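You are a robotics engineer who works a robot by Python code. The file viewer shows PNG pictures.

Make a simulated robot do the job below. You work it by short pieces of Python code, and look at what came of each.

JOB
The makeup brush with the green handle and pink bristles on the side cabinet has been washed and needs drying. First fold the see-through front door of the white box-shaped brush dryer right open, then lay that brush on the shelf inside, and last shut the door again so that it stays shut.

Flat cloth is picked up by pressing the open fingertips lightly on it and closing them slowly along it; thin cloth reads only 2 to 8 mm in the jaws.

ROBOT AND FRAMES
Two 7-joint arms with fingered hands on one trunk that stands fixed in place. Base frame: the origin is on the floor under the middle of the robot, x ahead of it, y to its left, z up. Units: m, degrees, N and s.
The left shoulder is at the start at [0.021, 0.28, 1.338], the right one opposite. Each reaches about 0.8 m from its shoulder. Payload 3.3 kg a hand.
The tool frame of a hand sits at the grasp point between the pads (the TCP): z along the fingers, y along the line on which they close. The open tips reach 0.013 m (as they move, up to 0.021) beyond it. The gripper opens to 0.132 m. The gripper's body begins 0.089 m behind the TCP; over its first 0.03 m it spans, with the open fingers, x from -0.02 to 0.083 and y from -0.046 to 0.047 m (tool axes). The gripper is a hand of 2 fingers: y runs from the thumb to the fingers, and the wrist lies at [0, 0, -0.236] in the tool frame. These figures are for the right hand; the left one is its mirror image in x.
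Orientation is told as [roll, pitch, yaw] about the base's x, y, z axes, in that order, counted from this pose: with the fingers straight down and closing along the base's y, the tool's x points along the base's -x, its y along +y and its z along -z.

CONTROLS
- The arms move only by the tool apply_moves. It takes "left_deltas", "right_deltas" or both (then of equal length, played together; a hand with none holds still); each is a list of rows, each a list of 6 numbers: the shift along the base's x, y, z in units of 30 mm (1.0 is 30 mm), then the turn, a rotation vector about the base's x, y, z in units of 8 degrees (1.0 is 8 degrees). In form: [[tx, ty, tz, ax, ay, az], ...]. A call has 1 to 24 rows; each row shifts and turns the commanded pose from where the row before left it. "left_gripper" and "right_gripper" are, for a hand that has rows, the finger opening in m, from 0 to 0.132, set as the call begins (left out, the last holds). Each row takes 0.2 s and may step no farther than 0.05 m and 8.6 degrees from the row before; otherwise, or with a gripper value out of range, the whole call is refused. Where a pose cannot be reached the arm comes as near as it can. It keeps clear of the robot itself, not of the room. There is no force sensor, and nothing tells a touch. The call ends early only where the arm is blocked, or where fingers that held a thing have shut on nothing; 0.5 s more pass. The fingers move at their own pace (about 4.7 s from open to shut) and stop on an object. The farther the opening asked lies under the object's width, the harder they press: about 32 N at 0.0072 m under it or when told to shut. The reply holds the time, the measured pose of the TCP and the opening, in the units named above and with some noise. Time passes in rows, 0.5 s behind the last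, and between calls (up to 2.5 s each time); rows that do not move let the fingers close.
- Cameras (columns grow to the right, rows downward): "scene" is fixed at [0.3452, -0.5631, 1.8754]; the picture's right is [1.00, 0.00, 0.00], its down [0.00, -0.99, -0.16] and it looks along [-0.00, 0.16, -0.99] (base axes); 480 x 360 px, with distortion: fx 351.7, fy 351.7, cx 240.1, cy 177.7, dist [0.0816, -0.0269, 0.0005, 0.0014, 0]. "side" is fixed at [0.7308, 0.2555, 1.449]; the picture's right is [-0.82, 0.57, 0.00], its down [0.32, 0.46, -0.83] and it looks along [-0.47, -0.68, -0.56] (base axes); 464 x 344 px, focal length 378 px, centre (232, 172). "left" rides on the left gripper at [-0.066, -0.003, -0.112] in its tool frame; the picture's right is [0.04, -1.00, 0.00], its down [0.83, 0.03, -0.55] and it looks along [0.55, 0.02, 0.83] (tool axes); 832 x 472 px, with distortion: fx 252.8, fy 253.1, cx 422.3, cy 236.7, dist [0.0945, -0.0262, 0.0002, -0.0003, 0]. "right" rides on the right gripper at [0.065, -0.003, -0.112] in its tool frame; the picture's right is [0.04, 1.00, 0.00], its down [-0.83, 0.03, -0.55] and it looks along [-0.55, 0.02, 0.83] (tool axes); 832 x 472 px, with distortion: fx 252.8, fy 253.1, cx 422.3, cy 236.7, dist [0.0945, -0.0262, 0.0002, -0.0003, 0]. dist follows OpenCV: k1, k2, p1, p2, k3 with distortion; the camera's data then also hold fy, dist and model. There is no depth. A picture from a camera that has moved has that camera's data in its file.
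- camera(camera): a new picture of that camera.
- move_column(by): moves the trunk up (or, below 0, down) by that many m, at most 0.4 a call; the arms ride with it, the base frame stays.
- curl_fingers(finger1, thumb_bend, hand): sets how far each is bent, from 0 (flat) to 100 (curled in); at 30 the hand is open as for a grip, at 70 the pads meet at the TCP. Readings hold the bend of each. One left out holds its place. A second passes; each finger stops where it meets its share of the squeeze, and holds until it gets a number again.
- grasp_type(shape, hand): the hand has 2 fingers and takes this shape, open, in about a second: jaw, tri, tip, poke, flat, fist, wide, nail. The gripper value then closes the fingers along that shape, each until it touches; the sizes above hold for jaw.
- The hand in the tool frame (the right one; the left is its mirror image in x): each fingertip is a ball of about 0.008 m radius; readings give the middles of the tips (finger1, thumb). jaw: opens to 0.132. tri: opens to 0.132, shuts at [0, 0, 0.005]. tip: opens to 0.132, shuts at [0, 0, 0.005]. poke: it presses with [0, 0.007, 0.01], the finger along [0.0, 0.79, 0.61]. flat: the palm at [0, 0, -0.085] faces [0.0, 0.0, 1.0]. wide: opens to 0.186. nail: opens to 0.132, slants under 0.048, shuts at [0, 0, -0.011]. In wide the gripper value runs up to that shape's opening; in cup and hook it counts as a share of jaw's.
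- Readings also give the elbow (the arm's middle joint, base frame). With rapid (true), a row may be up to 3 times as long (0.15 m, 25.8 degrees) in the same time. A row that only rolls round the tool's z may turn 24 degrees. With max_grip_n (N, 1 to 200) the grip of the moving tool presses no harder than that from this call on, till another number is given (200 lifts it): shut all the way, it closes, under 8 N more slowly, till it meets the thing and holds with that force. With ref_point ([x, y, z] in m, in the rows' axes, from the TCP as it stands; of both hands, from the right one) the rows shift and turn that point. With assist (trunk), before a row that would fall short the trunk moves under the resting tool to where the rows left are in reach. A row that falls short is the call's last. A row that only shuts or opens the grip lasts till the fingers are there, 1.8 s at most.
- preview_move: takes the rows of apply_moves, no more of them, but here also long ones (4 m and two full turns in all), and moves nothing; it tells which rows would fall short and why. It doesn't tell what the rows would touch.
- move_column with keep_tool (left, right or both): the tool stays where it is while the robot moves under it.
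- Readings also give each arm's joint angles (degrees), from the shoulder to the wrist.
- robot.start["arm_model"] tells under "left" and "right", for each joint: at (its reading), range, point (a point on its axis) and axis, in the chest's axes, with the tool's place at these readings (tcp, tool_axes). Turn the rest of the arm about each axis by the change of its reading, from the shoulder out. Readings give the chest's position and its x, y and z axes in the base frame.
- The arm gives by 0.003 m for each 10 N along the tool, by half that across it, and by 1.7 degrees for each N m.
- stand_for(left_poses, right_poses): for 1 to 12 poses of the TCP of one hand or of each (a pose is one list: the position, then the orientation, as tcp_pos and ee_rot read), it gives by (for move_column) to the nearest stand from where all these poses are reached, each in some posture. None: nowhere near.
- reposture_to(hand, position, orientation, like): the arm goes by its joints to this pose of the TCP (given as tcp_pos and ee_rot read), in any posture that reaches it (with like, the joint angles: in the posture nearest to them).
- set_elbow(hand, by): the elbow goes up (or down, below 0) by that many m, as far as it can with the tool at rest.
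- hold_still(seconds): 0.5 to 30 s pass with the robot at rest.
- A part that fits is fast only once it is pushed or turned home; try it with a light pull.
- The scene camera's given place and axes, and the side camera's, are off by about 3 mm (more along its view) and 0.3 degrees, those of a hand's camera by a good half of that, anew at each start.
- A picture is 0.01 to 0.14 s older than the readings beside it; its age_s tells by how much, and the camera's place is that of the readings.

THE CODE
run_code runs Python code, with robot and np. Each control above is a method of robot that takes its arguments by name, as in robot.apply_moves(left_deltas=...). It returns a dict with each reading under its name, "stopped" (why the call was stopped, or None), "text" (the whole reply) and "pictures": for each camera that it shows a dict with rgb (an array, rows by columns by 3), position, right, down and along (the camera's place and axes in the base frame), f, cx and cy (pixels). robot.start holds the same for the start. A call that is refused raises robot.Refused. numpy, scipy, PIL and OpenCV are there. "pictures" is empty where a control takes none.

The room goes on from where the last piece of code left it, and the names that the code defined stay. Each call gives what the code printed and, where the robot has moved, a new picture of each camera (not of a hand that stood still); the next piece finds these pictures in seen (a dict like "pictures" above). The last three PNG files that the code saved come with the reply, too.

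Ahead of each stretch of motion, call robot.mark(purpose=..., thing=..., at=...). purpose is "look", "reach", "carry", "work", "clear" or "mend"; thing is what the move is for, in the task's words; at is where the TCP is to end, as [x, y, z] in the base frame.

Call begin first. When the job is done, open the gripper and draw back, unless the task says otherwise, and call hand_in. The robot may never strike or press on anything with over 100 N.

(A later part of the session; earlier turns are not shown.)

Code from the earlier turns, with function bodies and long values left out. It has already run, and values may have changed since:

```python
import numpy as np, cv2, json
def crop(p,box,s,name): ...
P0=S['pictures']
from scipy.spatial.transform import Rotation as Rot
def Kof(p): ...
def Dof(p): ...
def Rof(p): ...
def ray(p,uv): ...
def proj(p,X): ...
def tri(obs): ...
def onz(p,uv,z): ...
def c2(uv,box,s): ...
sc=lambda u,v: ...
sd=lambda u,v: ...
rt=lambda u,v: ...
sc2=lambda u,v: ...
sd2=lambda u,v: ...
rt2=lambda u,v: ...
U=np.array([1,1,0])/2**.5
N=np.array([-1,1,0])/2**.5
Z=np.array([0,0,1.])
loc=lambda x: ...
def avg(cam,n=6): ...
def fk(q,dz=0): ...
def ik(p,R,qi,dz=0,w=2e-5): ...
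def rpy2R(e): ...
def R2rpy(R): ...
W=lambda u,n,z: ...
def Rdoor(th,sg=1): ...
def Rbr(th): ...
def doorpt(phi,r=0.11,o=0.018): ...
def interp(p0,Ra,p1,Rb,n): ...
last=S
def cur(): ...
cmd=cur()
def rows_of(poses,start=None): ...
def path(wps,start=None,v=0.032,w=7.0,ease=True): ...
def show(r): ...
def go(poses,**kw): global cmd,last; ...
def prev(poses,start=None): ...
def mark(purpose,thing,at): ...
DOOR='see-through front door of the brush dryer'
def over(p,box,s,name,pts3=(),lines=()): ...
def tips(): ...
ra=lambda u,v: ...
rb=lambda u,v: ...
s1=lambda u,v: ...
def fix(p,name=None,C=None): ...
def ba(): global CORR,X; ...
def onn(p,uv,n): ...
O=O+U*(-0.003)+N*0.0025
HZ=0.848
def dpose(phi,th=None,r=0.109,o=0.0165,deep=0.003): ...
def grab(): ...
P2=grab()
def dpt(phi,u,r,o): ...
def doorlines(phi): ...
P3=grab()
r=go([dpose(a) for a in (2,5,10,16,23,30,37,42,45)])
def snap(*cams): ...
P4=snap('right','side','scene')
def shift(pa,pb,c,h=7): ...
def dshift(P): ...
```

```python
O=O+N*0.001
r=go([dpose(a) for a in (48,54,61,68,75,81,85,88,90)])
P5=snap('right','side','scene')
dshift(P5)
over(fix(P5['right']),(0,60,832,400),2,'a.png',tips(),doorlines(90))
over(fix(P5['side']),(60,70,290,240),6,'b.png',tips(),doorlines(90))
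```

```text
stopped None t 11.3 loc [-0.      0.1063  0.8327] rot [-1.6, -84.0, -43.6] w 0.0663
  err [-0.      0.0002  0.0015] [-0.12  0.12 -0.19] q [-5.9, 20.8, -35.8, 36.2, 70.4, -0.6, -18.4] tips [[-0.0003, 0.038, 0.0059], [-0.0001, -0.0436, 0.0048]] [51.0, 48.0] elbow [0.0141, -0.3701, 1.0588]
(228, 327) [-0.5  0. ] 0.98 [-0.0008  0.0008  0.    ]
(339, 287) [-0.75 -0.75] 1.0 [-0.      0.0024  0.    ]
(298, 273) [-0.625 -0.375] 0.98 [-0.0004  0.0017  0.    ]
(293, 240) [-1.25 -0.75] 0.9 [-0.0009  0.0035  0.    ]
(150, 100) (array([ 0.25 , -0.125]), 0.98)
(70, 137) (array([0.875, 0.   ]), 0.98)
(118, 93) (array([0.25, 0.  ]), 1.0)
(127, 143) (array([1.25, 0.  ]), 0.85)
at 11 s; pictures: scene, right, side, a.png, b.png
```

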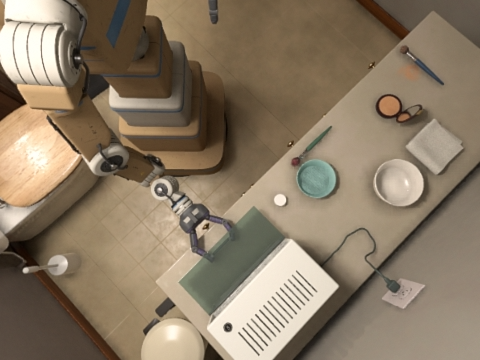

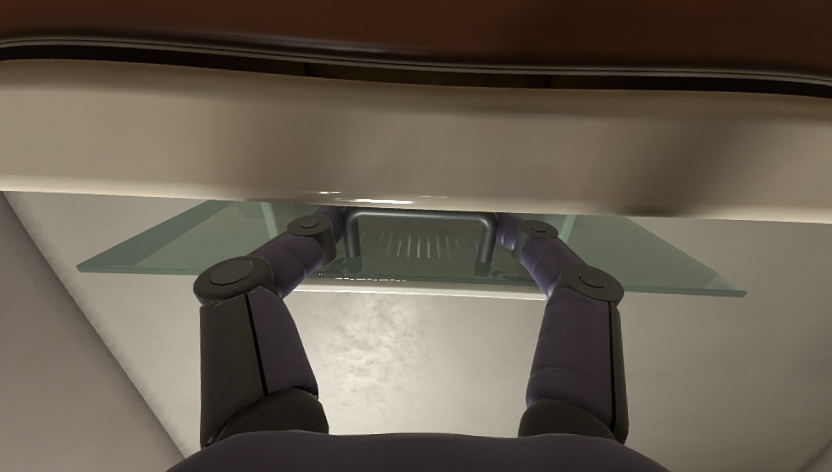

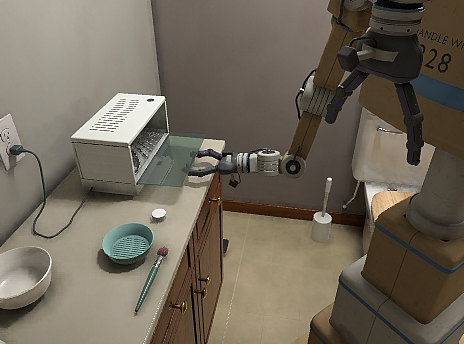

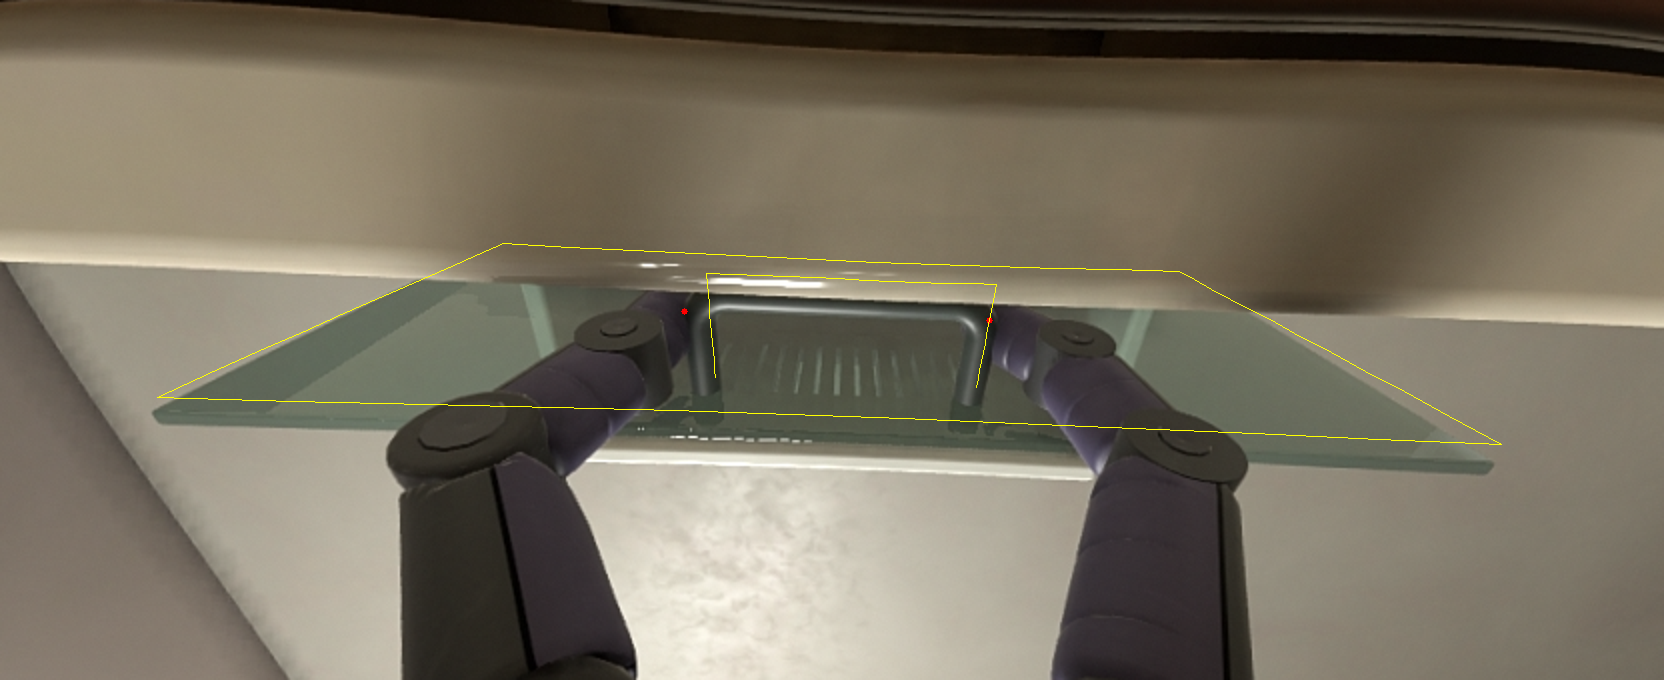

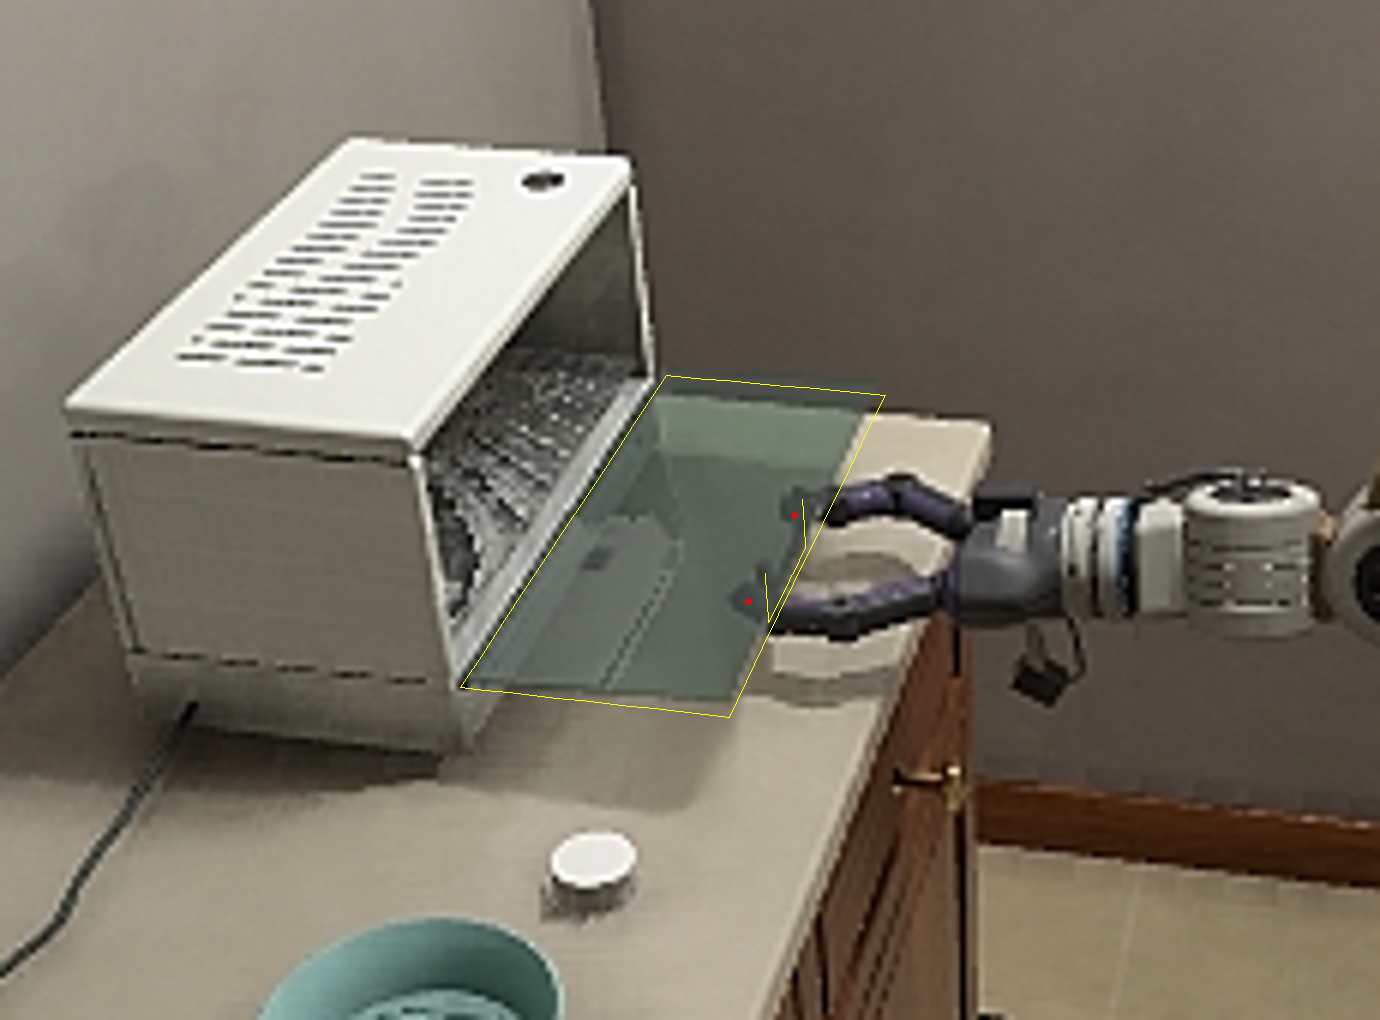

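```python
def doorang(p,uvs):
    out=[]
    for uv in uvs:
        x=loc(onn(fix(p),uv,0.1255)); out.append((x,90-np.degrees(np.arcsin((x[2]+0.0015-HZ)/0.125))))
    return out
print(doorang(P5['right'],[(76,266),(747,291.5)]))
r=go([dpose(a,th=6) for a in (92,94)])
P6=snap('right','side','scene')
dshift(P6)
for c in [(80,266),(743,291)]:
    d,v=shift(P5['right'],P6['right'],c,7); print(d,v)
over(fix(P6['right']),(0,60,832,400),2,'a.png',tips(),doorlines(90))
over(fix(P6['side']),(60,70,290,240),6,'b.png',tips(),doorlines(90))
```

```text
[(array([-0.1523,  0.1255,  0.8518]), np.float64(87.57575983577891)), (array([0.1511, 0.1255, 0.8532]), np.float64(86.93475005225768))]
stopped None t 12.1 loc [-0.0003  0.105   0.8274] rot [-1.7, -84.3, -43.7] w 0.0662
  err [-0.0003  0.0004  0.0038] [-0.33 -0.09 -0.39] q [-2.9, 17.9, -33.3, 27.9, 69.5, 4.2, -15.4] tips [[-0.0003, 0.038, 0.0059], [-0.0001, -0.0436, 0.0048]] [51.0, 49.0] elbow [0.0277, -0.3537, 1.0532]
(228, 327) [-0.5  0. ] 0.98 [-0.0008  0.0008  0.    ]
(339, 287) [-0.75 -0.75] 1.0 [-0.      0.0024  0.    ]
(298, 273) [-0.625 -0.375] 0.98 [-0.0004  0.0017  0.    ]
(293, 240) [-1.25 -0.75] 0.91 [-0.0009  0.0035  0.    ]
(150, 100) (array([ 0.25 , -0.125]), 0.98)
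(70, 137) (array([0.875, 0.   ]), 0.98)
(118, 93) (array([0.25, 0.  ]), 1.0)
(127, 143) (array([1.25, 0.  ]), 0.85)
[-2.75  1.75] 0.99
[2.875 1.25 ] 0.98
at 12 s; pictures: scene, right, side, a.png, b.png
```

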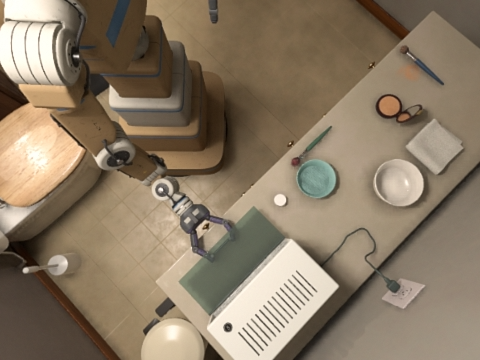

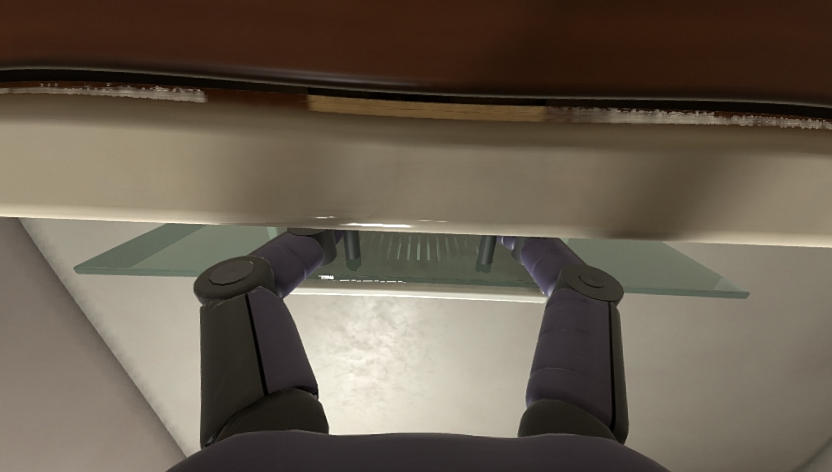

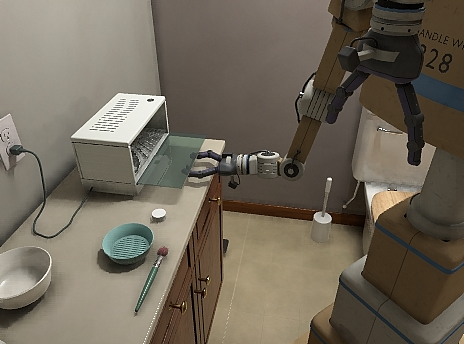

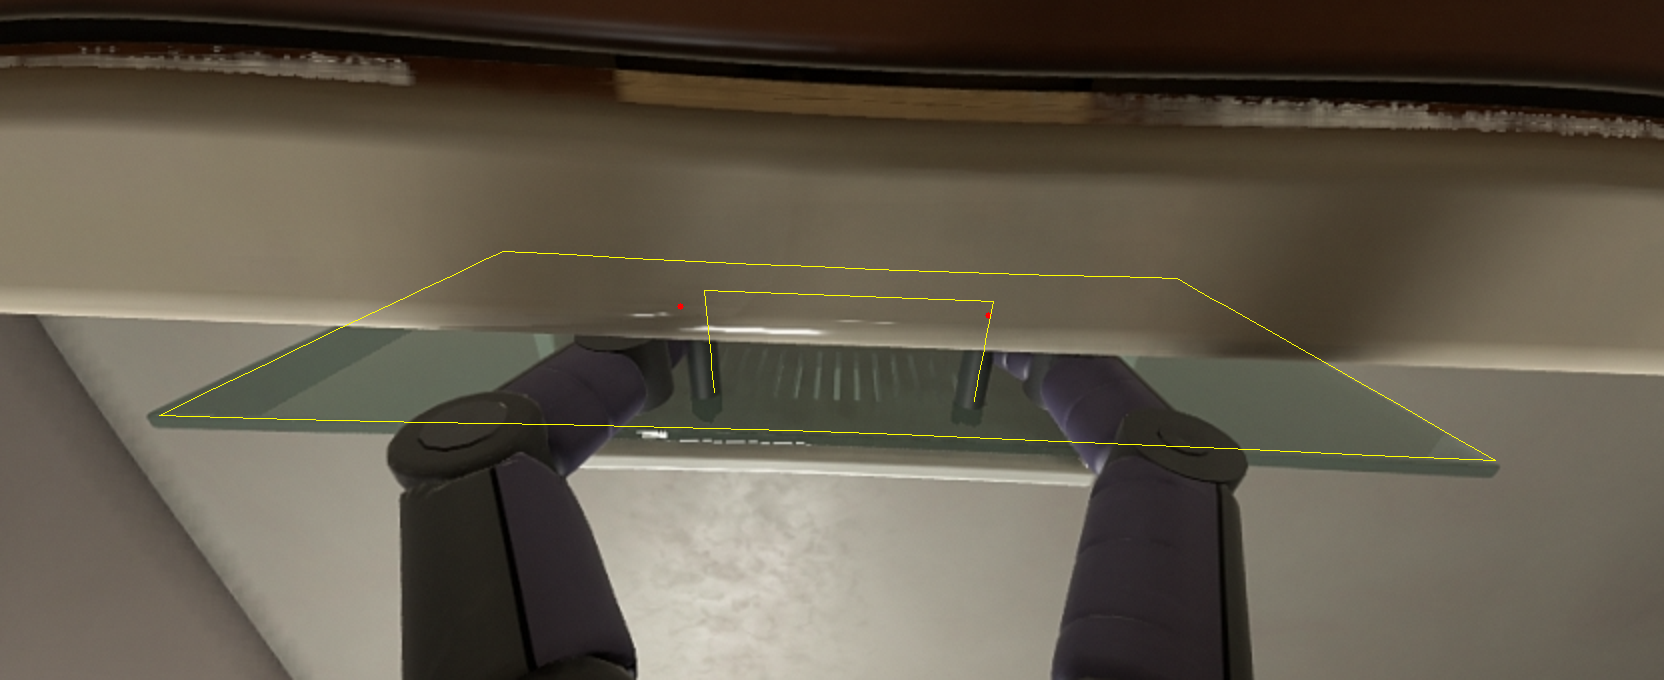

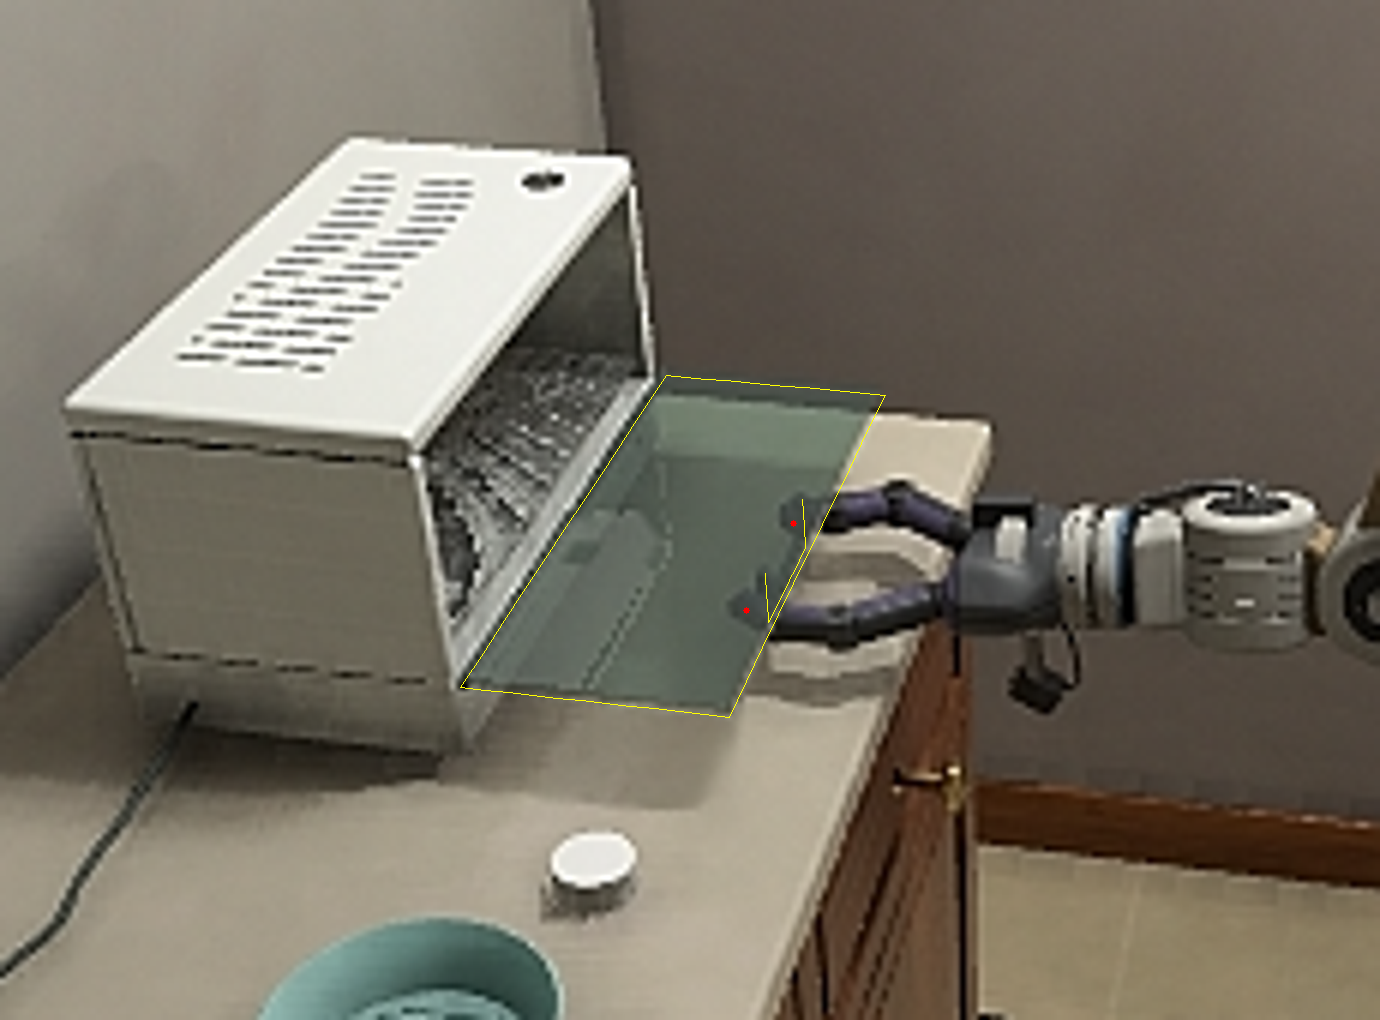

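```python
print(doorang(P6['right'],[(73.3,267.7),(749.9,292.7)]))
def trif(obs): 
    x,e=tri([(fix(p),uv) for p,uv in obs]); return loc(x),e
r3=lambda u,v:(P3['right'],c2((u,v),(80,110),2)); r4a=lambda u,v:(P4['right'],c2((u,v),(70,100),4)); r4b=lambda u,v:(P4['right'],c2((u,v),(420,100),4))
print(trif([ra(512,230),r3(340,115),r4a(772,333)]))
print(trif([rb(715,290),r3(1015,147),r4b(615,380)]))
# lines along u: intersect in the n-z plane
def nz(obs):
    A=[];b=[]
    for p,uv in obs:
        o,d=ray(fix(p),uv); o=loc(o)[1:]; d=np.array([d@N,d[2]]); d/=np.linalg.norm(d); m=np.array([-d[1],d[0]]); A.append(m); b.append(m@o)
    x=np.linalg.lstsq(np.array(A),np.array(b),rcond=None)[0]; return x,np.array(A)@x-b
print('mesh front',nz([rb(100,270),r3(680,137),r4b(200,372),rt(520,378)]))
print('hinge',nz([rb(100,196),r3(680,97),r4b(200,299),rt(520,318)]))
print('ceil front',loc(onn(fix(P4['right']),r4b(200,846)[1],-0.005)),loc(onn(fix(P4['right']),r4b(200,903)[1],-0.005)))
print('back top',loc(onn(fix(P4['right']),r4b(382,792)[1],-0.155)))
print('wall in',loc(onn(fix(P4['right']),r4b(637,500)[1],-0.005)),loc(onn(fix(P4['right']),r4a(730,480)[1],-0.005)))
print('cab edge',nz([(P5['right'],(420,206)),(P6['right'],(420,231)),(P0['scene'],(260,178)),(P0['side'],(196,226))]))
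over(fix(P6['side']),(110,90,220,205),9,'a.png')
over(fix(P2['right']),(230,130,430,280),6,'b.png')
over(fix(P6['scene']),(270,110,350,205),10,'c.png')
```

```text
[(array([-0.1518,  0.1255,  0.8478]), np.float64(89.38590483776095)), (array([0.1513, 0.1255, 0.8491]), np.float64(88.79936388763717))]
(array([-0.1389, -0.0114,  0.8595]), [array([-1.5, -1.3]), array([-0.9,  1. ]), array([ 2.5, -0.3])])
(array([ 0.141 , -0.0123,  0.8586]), [array([-0.2, -0.1]), array([-1.1,  0.4]), array([1.1, 0.2])])
mesh front (array([-0.0128,  0.8607]), array([-0.0012, -0.0014, -0.0012,  0.0037]))
hinge (array([-0.0014,  0.8467]), array([ 0.0005, -0.0011, -0.0002,  0.0008]))
ceil front [ 0.0431 -0.005   0.9653] [ 0.043  -0.005   0.9765]
back top [ 0.1399 -0.155   0.9611]
wall in [ 0.1385 -0.005   0.8883] [-0.1413 -0.005   0.8948]
cab edge (array([0.1787, 0.7955]), array([ 0.0007,  0.0011,  0.0048, -0.0043]))
at 12 s; pictures: a.png, b.png, c.png
```

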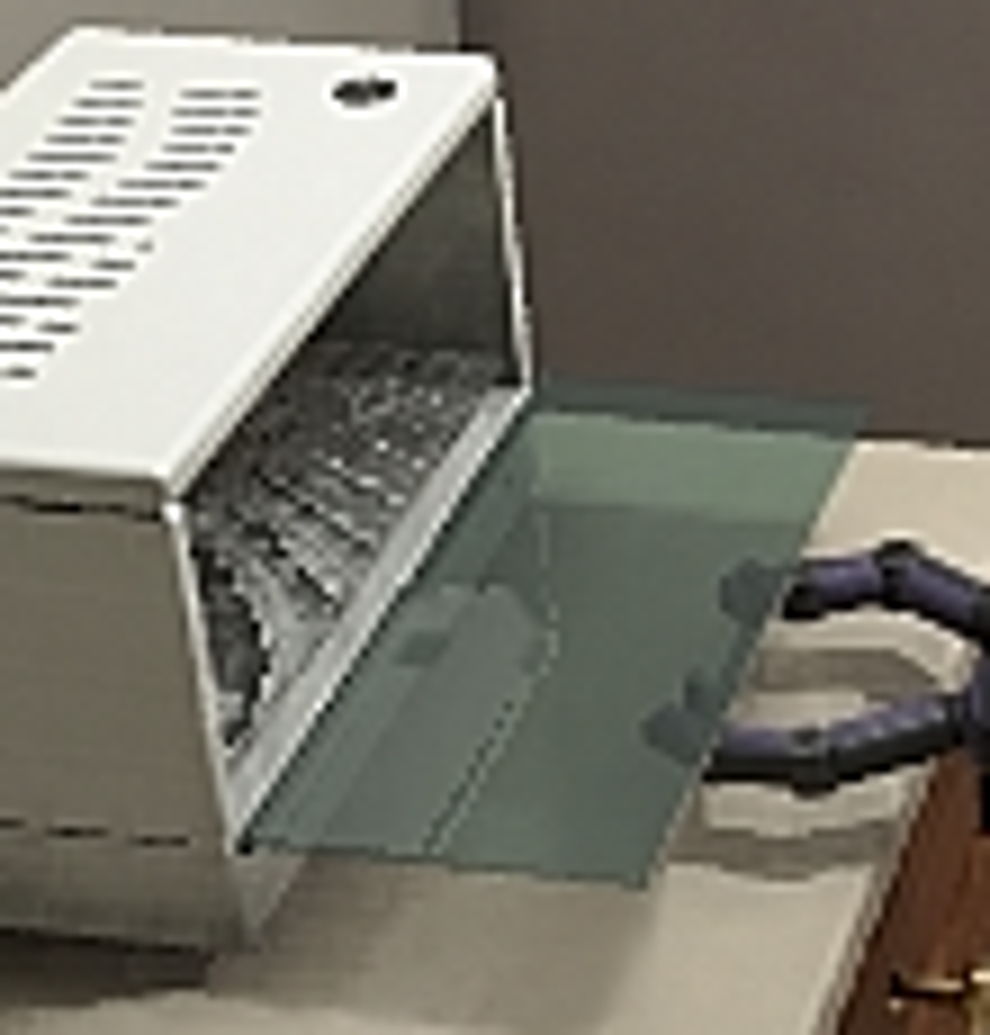

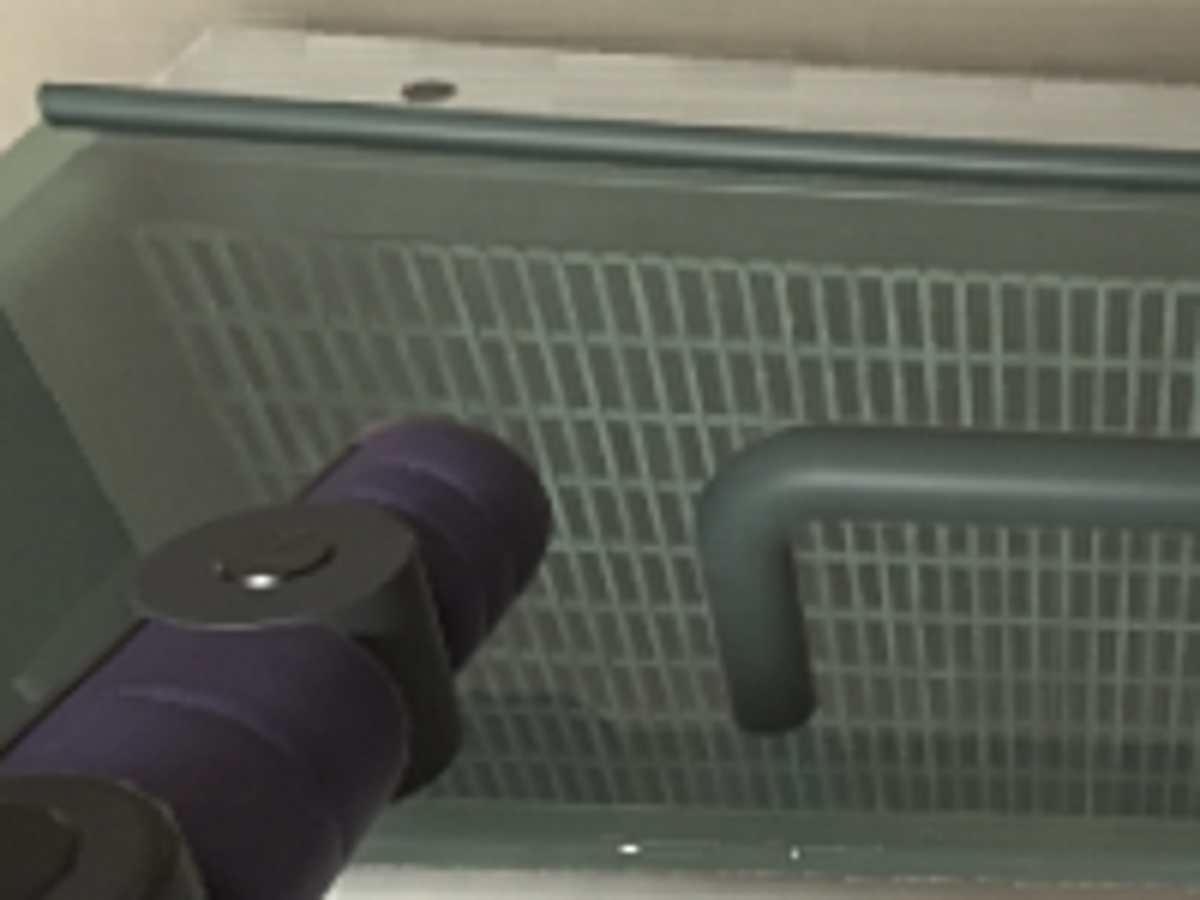

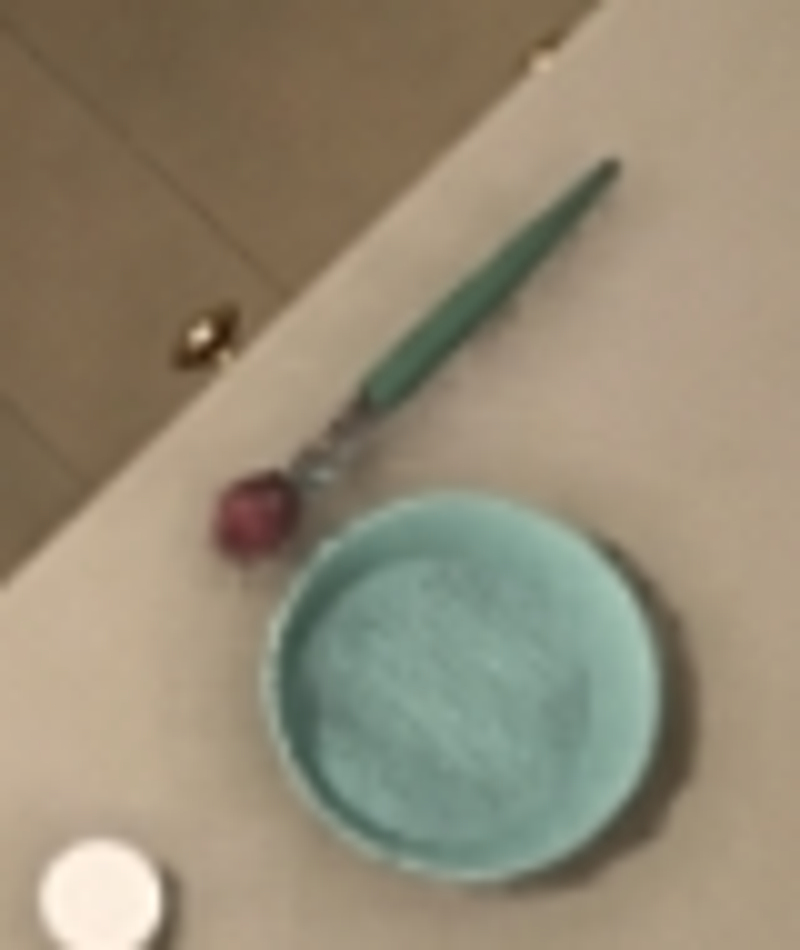

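```python
pT,RT=np.array([0.3524,-0.6631,0.9534]),rpy2R([-0.2,-10.0,-44.6])
r3b=lambda u,v:(P3['right'],c2((u,v),(280,180),5))
for o in [r3b(150,222),r3(310,325),r3b(1302,245),r3(1030,335)]:
    a,d=ray(fix(o[0]),o[1]); a=RT.T@(a-pT); d=RT.T@d; print(a+d*(0.011-a[0])/d[0])
def handpts(w):
    out=[]
    for s in (1,-1):
        y=w/2+0.008; tip=np.array([y,0.005]); dj=np.array([y+0.001,-0.021]); b=np.array([0.03,-0.093])
        v=dj-b; L=np.linalg.norm(v); a=np.arccos((0.05**2+L*L-0.031**2)/(0.1*L))+np.arctan2(v[0],v[1]); mj=b+0.05*np.array([np.sin(a),np.cos(a)])
        for p,q,r0,r1 in [(tip,dj,.008,.0095),(dj,mj,.0095,.0115),(mj,b,.0115,.0115)]:
            for t in np.linspace(0,1,5): c=p+(q-p)*t; out.append([0,s*c[0],c[1],r0+(r1-r0)*t])
    for z in np.linspace(-.091,-.135,7):
        for x in (-.016,.016):
            for y in (-.04,0,.04): out.append([x,y,z,.006])
    for z in np.linspace(-.15,-.2,5): out.append([0,0,z,.034])
    out.append([0,0,-.236,.05]); out.append([.069,-.003,-.119,.023]); 
    for y in (-.01,.01):
        for z in (-.11,-.13): out.append([-.033,y,z,.008])
    return np.array(out)
B=np.stack([U,N,Z],1)  # local->base
HP=handpts(0.02)
def Rloc(psi,al,be,tilt=0,sg=1):
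    # brush axis = +u ; hand down, x=-u*sg
    R=np.array([[-sg,0,0],[0,sg,0],[0,0,-1.]]).T
    G=Rot.from_euler('z',-psi,degrees=True)*Rot.from_euler('y',-tilt,degrees=True)
    return (G*Rot.from_euler('x',-al,degrees=True)*Rot.from_euler('y',-be,degrees=True)).as_matrix()@R,G.apply([1,0,0])
def boxd(P,lo,hi):
    q=np.maximum(np.array(lo)-P,P-np.array(hi)); return np.linalg.norm(np.maximum(q,0),axis=1)+np.minimum(q.max(1),0)
SZ=0.860
def clear(p,R,HP=HP):
    P=p+HP[:,:3]@R.T; r=HP[:,3]
    return np.array([(boxd(P,lo,hi)-r).min() for lo,hi in [((-.15,-.16,.963),(.15,-.004,.977)),((.139,-.16,.8),(.15,-.004,.97)),((-.15,-.16,.8),(-.14,-.004,.97)),((-.15,-.16,.8),(.15,-.011,SZ)),((-.15,-.02,.8),(.15,.126,.852))]])
for sg in (1,-1):
  for be in (0,15,25,35,45):
    best=None
    for al in range(20,70,2):
        for psi in range(-10,42,4):
            R,b=Rloc(psi,al,be,0,sg)
            nb=min(-0.040+0.088*b[1],-0.03-0.075*b[1])   # head centre 28 mm behind the shelf edge
            g=np.array([0.03,nb,SZ+0.009+0.0145*np.sin(np.radians(al))]); p=g-R[:,2]*0.004
            c=clear(p,R)
            if c[:3].min()>0.005 and c[3]>-0.003 and c[4]>0.004 and (best is None or (al==best[0] and c[0]>best[3][0])): best=(al,psi,g,c,R[:,2])
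    print(sg,be,best)
```

```text
[ 0.011  -0.0479 -0.0185]
[ 0.011  -0.0594 -0.0489]
[ 0.011   0.0507 -0.0164]
[ 0.011   0.0565 -0.0467]
1 0 (58, -2, array([ 0.03  , -0.0369,  0.8813]), array([ 0.0055,  0.0911,  0.0954, -0.0025,  0.0078]), array([ 0.0296, -0.8475, -0.5299]))
1 15 (58, -2, array([ 0.03  , -0.0369,  0.8813]), array([ 0.0052,  0.1004,  0.0605, -0.0025,  0.0078]), array([ 0.2872, -0.8096, -0.5119]))
1 25 (58, -2, array([ 0.03  , -0.0369,  0.8813]), array([ 0.0061,  0.1002,  0.0387, -0.0024,  0.0071]), array([ 0.4492, -0.7534, -0.4803]))
1 35 None
1 45 None
-1 0 (58, -2, array([ 0.03  , -0.0369,  0.8813]), array([ 0.0055,  0.0641,  0.1376, -0.0025,  0.0078]), array([ 0.0296, -0.8475, -0.5299]))
-1 15 (58, -2, array([ 0.03  , -0.0369,  0.8813]), array([ 0.0052,  0.0931,  0.1073, -0.0025,  0.0078]), array([ 0.2872, -0.8096, -0.5119]))
-1 25 (58, -2, array([ 0.03  , -0.0369,  0.8813]), array([ 0.0061,  0.1002,  0.0867, -0.0024,  0.0071]), array([ 0.4492, -0.7534, -0.4803]))
-1 35 None
-1 45 None
at 12 s; pictures: none, as the robot has not moved
```

```python
def LP(p,R): return (W(*p),B@R)
qn=np.array(last['right_joint angles'])
for dz in (-0.08,-0.13):
  for be in (0,15):
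    print('dz',dz,'be',be)
    wps=[(W(0,0.15,0.835),Rdoor(8)),LP((0.41,0.134,0.88),Rloc(0,0,be)[0]),LP((0.42,0.134,0.814),Rloc(0,0,be)[0]),LP((0.40,0.134,0.9),Rloc(0,0,be)[0]),
      LP((0.02,0.06,0.91),Rloc(0,60,be,5)[0]),LP((0.02,-0.04,0.884),Rloc(0,60,be,5)[0]),LP((0.02,0.08,0.91),Rloc(0,60,be,5)[0]),(W(0,0.16,0.835),Rdoor(8)),dpose(92,6),dpose(60),dpose(30),dpose(0)]
    q,e=ik(*cmd,qn,dz); st=cmd
    for w in wps:
        em=0
        for a,b in interp(*st,*w,8): q,e=ik(a,b,q,dz); em=max(em,e)
        st=w; print(loc(w[0]),q.round(0),round(e,4),round(em,4),fk(q,dz)[2][3])
def P6v(p): return [float(v) for v in np.r_[p[0],R2rpy(p[1])]]
for be in (0,15):
    print(robot.stand_for(right_poses=[P6v(LP((0.42,0.134,0.812),Rloc(0,0,be)[0])),P6v(LP((0.02,-0.04,0.884),Rloc(0,60,be,5)[0])),P6v(dpose(92,6)),P6v(dpose(45)),P6v(dpose(0))])['text'])
```

```text
dz -0.08 be 0
[0.    0.15  0.835] [-25.  36. -38.  86.  81. -15. -43.] 0.0 0.0 [-0.0627 -0.4365  1.0256]
[0.41  0.134 0.88 ] [  70.    5.   -3.   11.  -30.  -80. -109.] 0.0002 0.0002 [ 0.3038 -0.3035  1.1859]
[0.42  0.134 0.814] [  63.    0.    0.   12.    0.  -72. -136.] 0.0127 0.0127 [ 0.2938 -0.2812  1.1513]
[0.4   0.134 0.9  ] [  57.    2.    1.   42.   -1.  -99. -137.] 0.0 0.009 [ 0.2808 -0.2883  1.1229]
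[0.02 0.06 0.91] [ -27.   23.   27.  116.    5.  -47. -139.] 0.0 0.0 [-0.0765 -0.4047  1.0119]
[ 0.02  -0.04   0.884] [  -9.   31.   25.   89.   -2.  -38. -136.] 0.0 0.0 [ 0.0067 -0.4409  1.0142]
[0.02 0.08 0.91] [ -30.   20.   27.  120.    8.  -47. -141.] 0.0 0.0 [-0.0907 -0.3919  1.0118]
[-0.     0.16   0.835] [-28. -11.  34.  98.   9.  13. -80.] 0.0 0.0 [-0.0949 -0.237   0.9922]
[0.     0.1054 0.8274] [-20.  -4.  36.  87.   9.  14. -79.] 0.0 0.0 [-0.0559 -0.2729  0.9753]
[0.     0.1001 0.8867] [-23.   2.  39. 119.  -2. -43. -71.] 0.0 0.0 [-0.0739 -0.3081  0.9823]
[-0.      0.0671  0.9317] [ 34.   5.  84. 111. -74. -99. -64.] 0.0 0.0001 [ 0.1829 -0.3322  1.0195]
[0.    0.016 0.954] [  37.   30.   51.   76.  -29. -113.  -76.] 0.0 0.0 [ 0.1812 -0.4418  1.0745]
dz -0.08 be 15
[0.    0.15  0.835] [-25.  36. -38.  86.  81. -15. -43.] 0.0 0.0 [-0.0627 -0.4365  1.0256]
[0.41  0.134 0.88 ] [ 72.  16. -35.  17. -72. -38. -64.] 0.0001 0.0001 [ 0.298  -0.3451  1.1899]
[0.42  0.134 0.814] [  65.   10.   -9.    6.  -41.  -53. -102.] 0.0 0.0 [ 0.2926 -0.3268  1.1594]
[0.4   0.134 0.9  ] [ 68.  18. -21.  27. -79. -52. -61.] 0.0 0.0 [ 0.2893 -0.3619  1.1748]
[0.02 0.06 0.91] [  10.    1.   87.  105.  -71.  -43. -152.] 0.0 0.0001 [ 0.0726 -0.3125  0.9714]
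[ 0.02  -0.04   0.884] [  15.   14.   74.   77.  -47.  -38. -170.] 0.0 0.0 [ 0.097  -0.3756  0.9919]
[0.02 0.08 0.91] [   4.   -1.   83.  110.  -69.  -39. -147.] 0.0 0.0 [ 0.0423 -0.3036  0.9667]
[-0.     0.16   0.835] [  20.  -21.  122.   90.  -70.   -6. -119.] 0.0 0.0 [ 0.1041 -0.1971  0.9891]
[0.     0.1054 0.8274] [  22.  -14.  117.   78.  -65.   -5. -126.] 0.0 0.0 [ 0.1157 -0.2352  0.9841]
[0.     0.1001 0.8867] [  36.  -18.  112.  117.  -53.  -53. -111.] 0.0 0.0 [ 0.1787 -0.2142  1.0196]
[-0.      0.0671  0.9317] [ 14.   6.  56. 115.  -4. -94. -99.] 0.0 0.0 [ 0.1051 -0.3344  0.9827]
[0.    0.016 0.954] [  33.   31.   43.   78.   -5. -112.  -92.] 0.0 0.0 [ 0.1691 -0.4462  1.0683]
dz -0.13 be 0
[0.    0.15  0.835] [-32.  40. -32. 103.  82. -17. -53.] 0.0 0.0 [-0.0811 -0.455   0.9973]
[0.41  0.134 0.88 ] [  93.    2. -145.   25.  -59.   48.   -8.] 0.0103 0.0103 [ 0.3136 -0.2751  1.2001]
[0.42  0.134 0.814] [  85.    1. -145.   21.  -50.   44.   -4.] 0.0186 0.0186 [ 0.309  -0.2703  1.1559]
[0.4   0.134 0.9  ] [  96.    3. -145.   27.  -62.   50.  -11.] 0.0063 0.0165 [ 0.3137 -0.2794  1.2141]
[0.02 0.06 0.91] [  96.  101. -145.  123.   27.  -59.  -85.] 0.0001 0.0001 [-0.0158 -0.5679  1.1802]
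[ 0.02  -0.04   0.884] [  99.   86. -145.   97.    7.  -45.  -57.] 0.0 0.0 [ 0.0603 -0.5684  1.1902]
[0.02 0.08 0.91] [  87.   98. -145.  127.   44.  -61.  -93.] 0.0 0.0 [-0.0047 -0.5696  1.1856]
[-0.     0.16   0.835] [-33.  38. -31. 104.  82. -15. -55.] 0.0 0.0004 [-0.089  -0.4485  0.9959]
[0.     0.1054 0.8274] [-26.  40. -29.  93.  75. -17. -46.] 0.0 0.0 [-0.06   -0.457   0.9899]
[0.     0.1001 0.8867] [-60.  74.  -0. 126.  55. -59. -25.] 0.0 0.0 [-0.0325 -0.5595  1.1436]
[-0.      0.0671  0.9317] [-60.  79.  62. 115. -75. -34.  54.] 0.0 0.0001 [ 0.0007 -0.5696  1.1804]
[0.    0.016 0.954] [-61. 108.  58.  61. -82.   4.  33.] 0.0 0.0 [ 0.1284 -0.548   1.2492]
dz -0.13 be 15
[0.    0.15  0.835] [-32.  40. -32. 103.  82. -17. -53.] 0.0 0.0 [-0.0811 -0.455   0.9973]
[0.41  0.134 0.88 ] [ 81.  19. -62.  25. -81. -16. -45.] 0.0001 0.0001 [ 0.3027 -0.3515  1.1747]
[0.42  0.134 0.814] [  81.   10. -107.   17.  -62.   23.  -31.] 0.0 0.0001 [ 0.307  -0.3044  1.1507]
[0.4   0.134 0.9  ] [ 89.  26. -91.  45. -75.   7. -26.] 0.0 0.0 [ 0.295  -0.382   1.2023]
[0.02 0.06 0.91] [  63.  103. -124.  117.   37.  -32.  -81.] 0.0 0.0 [-0.0237 -0.5681  1.2126]
[ 0.02  -0.04   0.884] [  67.   91. -120.   90.   24.  -22.  -64.] 0.0 0.0 [ 0.0351 -0.5705  1.1862]
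[0.02 0.08 0.91] [  62.  103. -127.  121.   43.  -33.  -85.] 0.0 0.0 [-0.0266 -0.5676  1.2137]
[-0.     0.16   0.835] [-33.  38. -31. 104.  82. -15. -55.] 0.0 0.0002 [-0.089  -0.4485  0.9959]
[0.     0.1054 0.8274] [-26.  40. -29.  93.  75. -17. -46.] 0.0 0.0 [-0.06   -0.457   0.9899]
[0.     0.1001 0.8867] [-60.  74.  -0. 126.  55. -59. -25.] 0.0 0.0 [-0.0325 -0.5595  1.1436]
[-0.      0.0671  0.9317] [-60.  79.  62. 115. -75. -34.  54.] 0.0 0.0001 [ 0.0007 -0.5696  1.1804]
[0.    0.016 0.954] [-61. 108.  58.  61. -82.   4.  33.] 0.0 0.0 [ 0.1284 -0.548   1.2492]
by: -0.3
by: -0.2
at 12 s; pictures: scene, side
```

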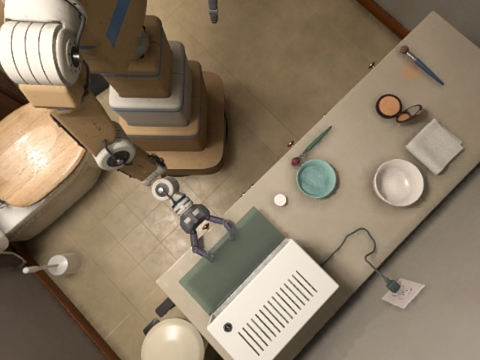

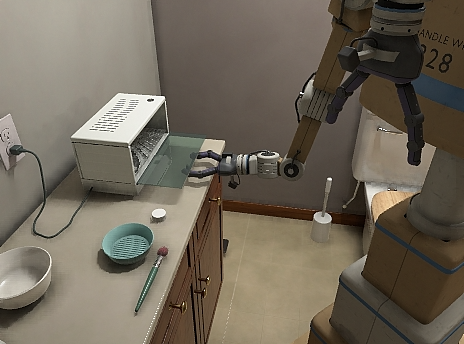

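```python
out=(W(0.0,0.155,0.836),Rdoor(9))
mark('clear',DOOR,out[0])
r=go([(cmd[0]+Z*0.002,cmd[1])]*3+path([out],start=(cmd[0]+Z*0.002,cmd[1]),v=0.025),right_gripper=0.092)
P7=snap('right','side','scene')
over(fix(P7['right']),(0,60,832,400),2,'a.png',tips(),doorlines(90))
over(fix(P7['side']),(60,70,290,240),6,'b.png',tips(),doorlines(90))
dshift(P7)
```

```text
stopped None t 14.4 loc [-0.0002  0.1585  0.8372] rot [-0.2, -81.1, -44.6] w 0.0933
  err [-0.0002  0.0035  0.0012] [-0.09 -0.05  0.2 ] q [-16.0, 24.5, -40.3, 55.6, 76.0, -7.7, -26.4] tips [[0.0002, 0.0542, 0.0062], [0.0009, -0.0549, 0.0043]] [42.0, 42.0] elbow [-0.0319, -0.383, 1.0704]
(228, 327) [-0.5  0. ] 0.98 [-0.0008  0.0008  0.    ]
(339, 287) [-0.75 -0.75] 1.0 [-0.      0.0024  0.    ]
(298, 273) [-0.625 -0.375] 0.98 [-0.0004  0.0017  0.    ]
(293, 240) [-1.25 -0.75] 0.9 [-0.0009  0.0035  0.    ]
(150, 100) (array([ 0.25 , -0.125]), 0.98)
(70, 137) (array([0.875, 0.   ]), 0.98)
(118, 93) (array([0.25, 0.  ]), 1.0)
(127, 143) (array([1.25, 0.  ]), 0.84)
at 14 s; pictures: scene, right, side, a.png, b.png
```

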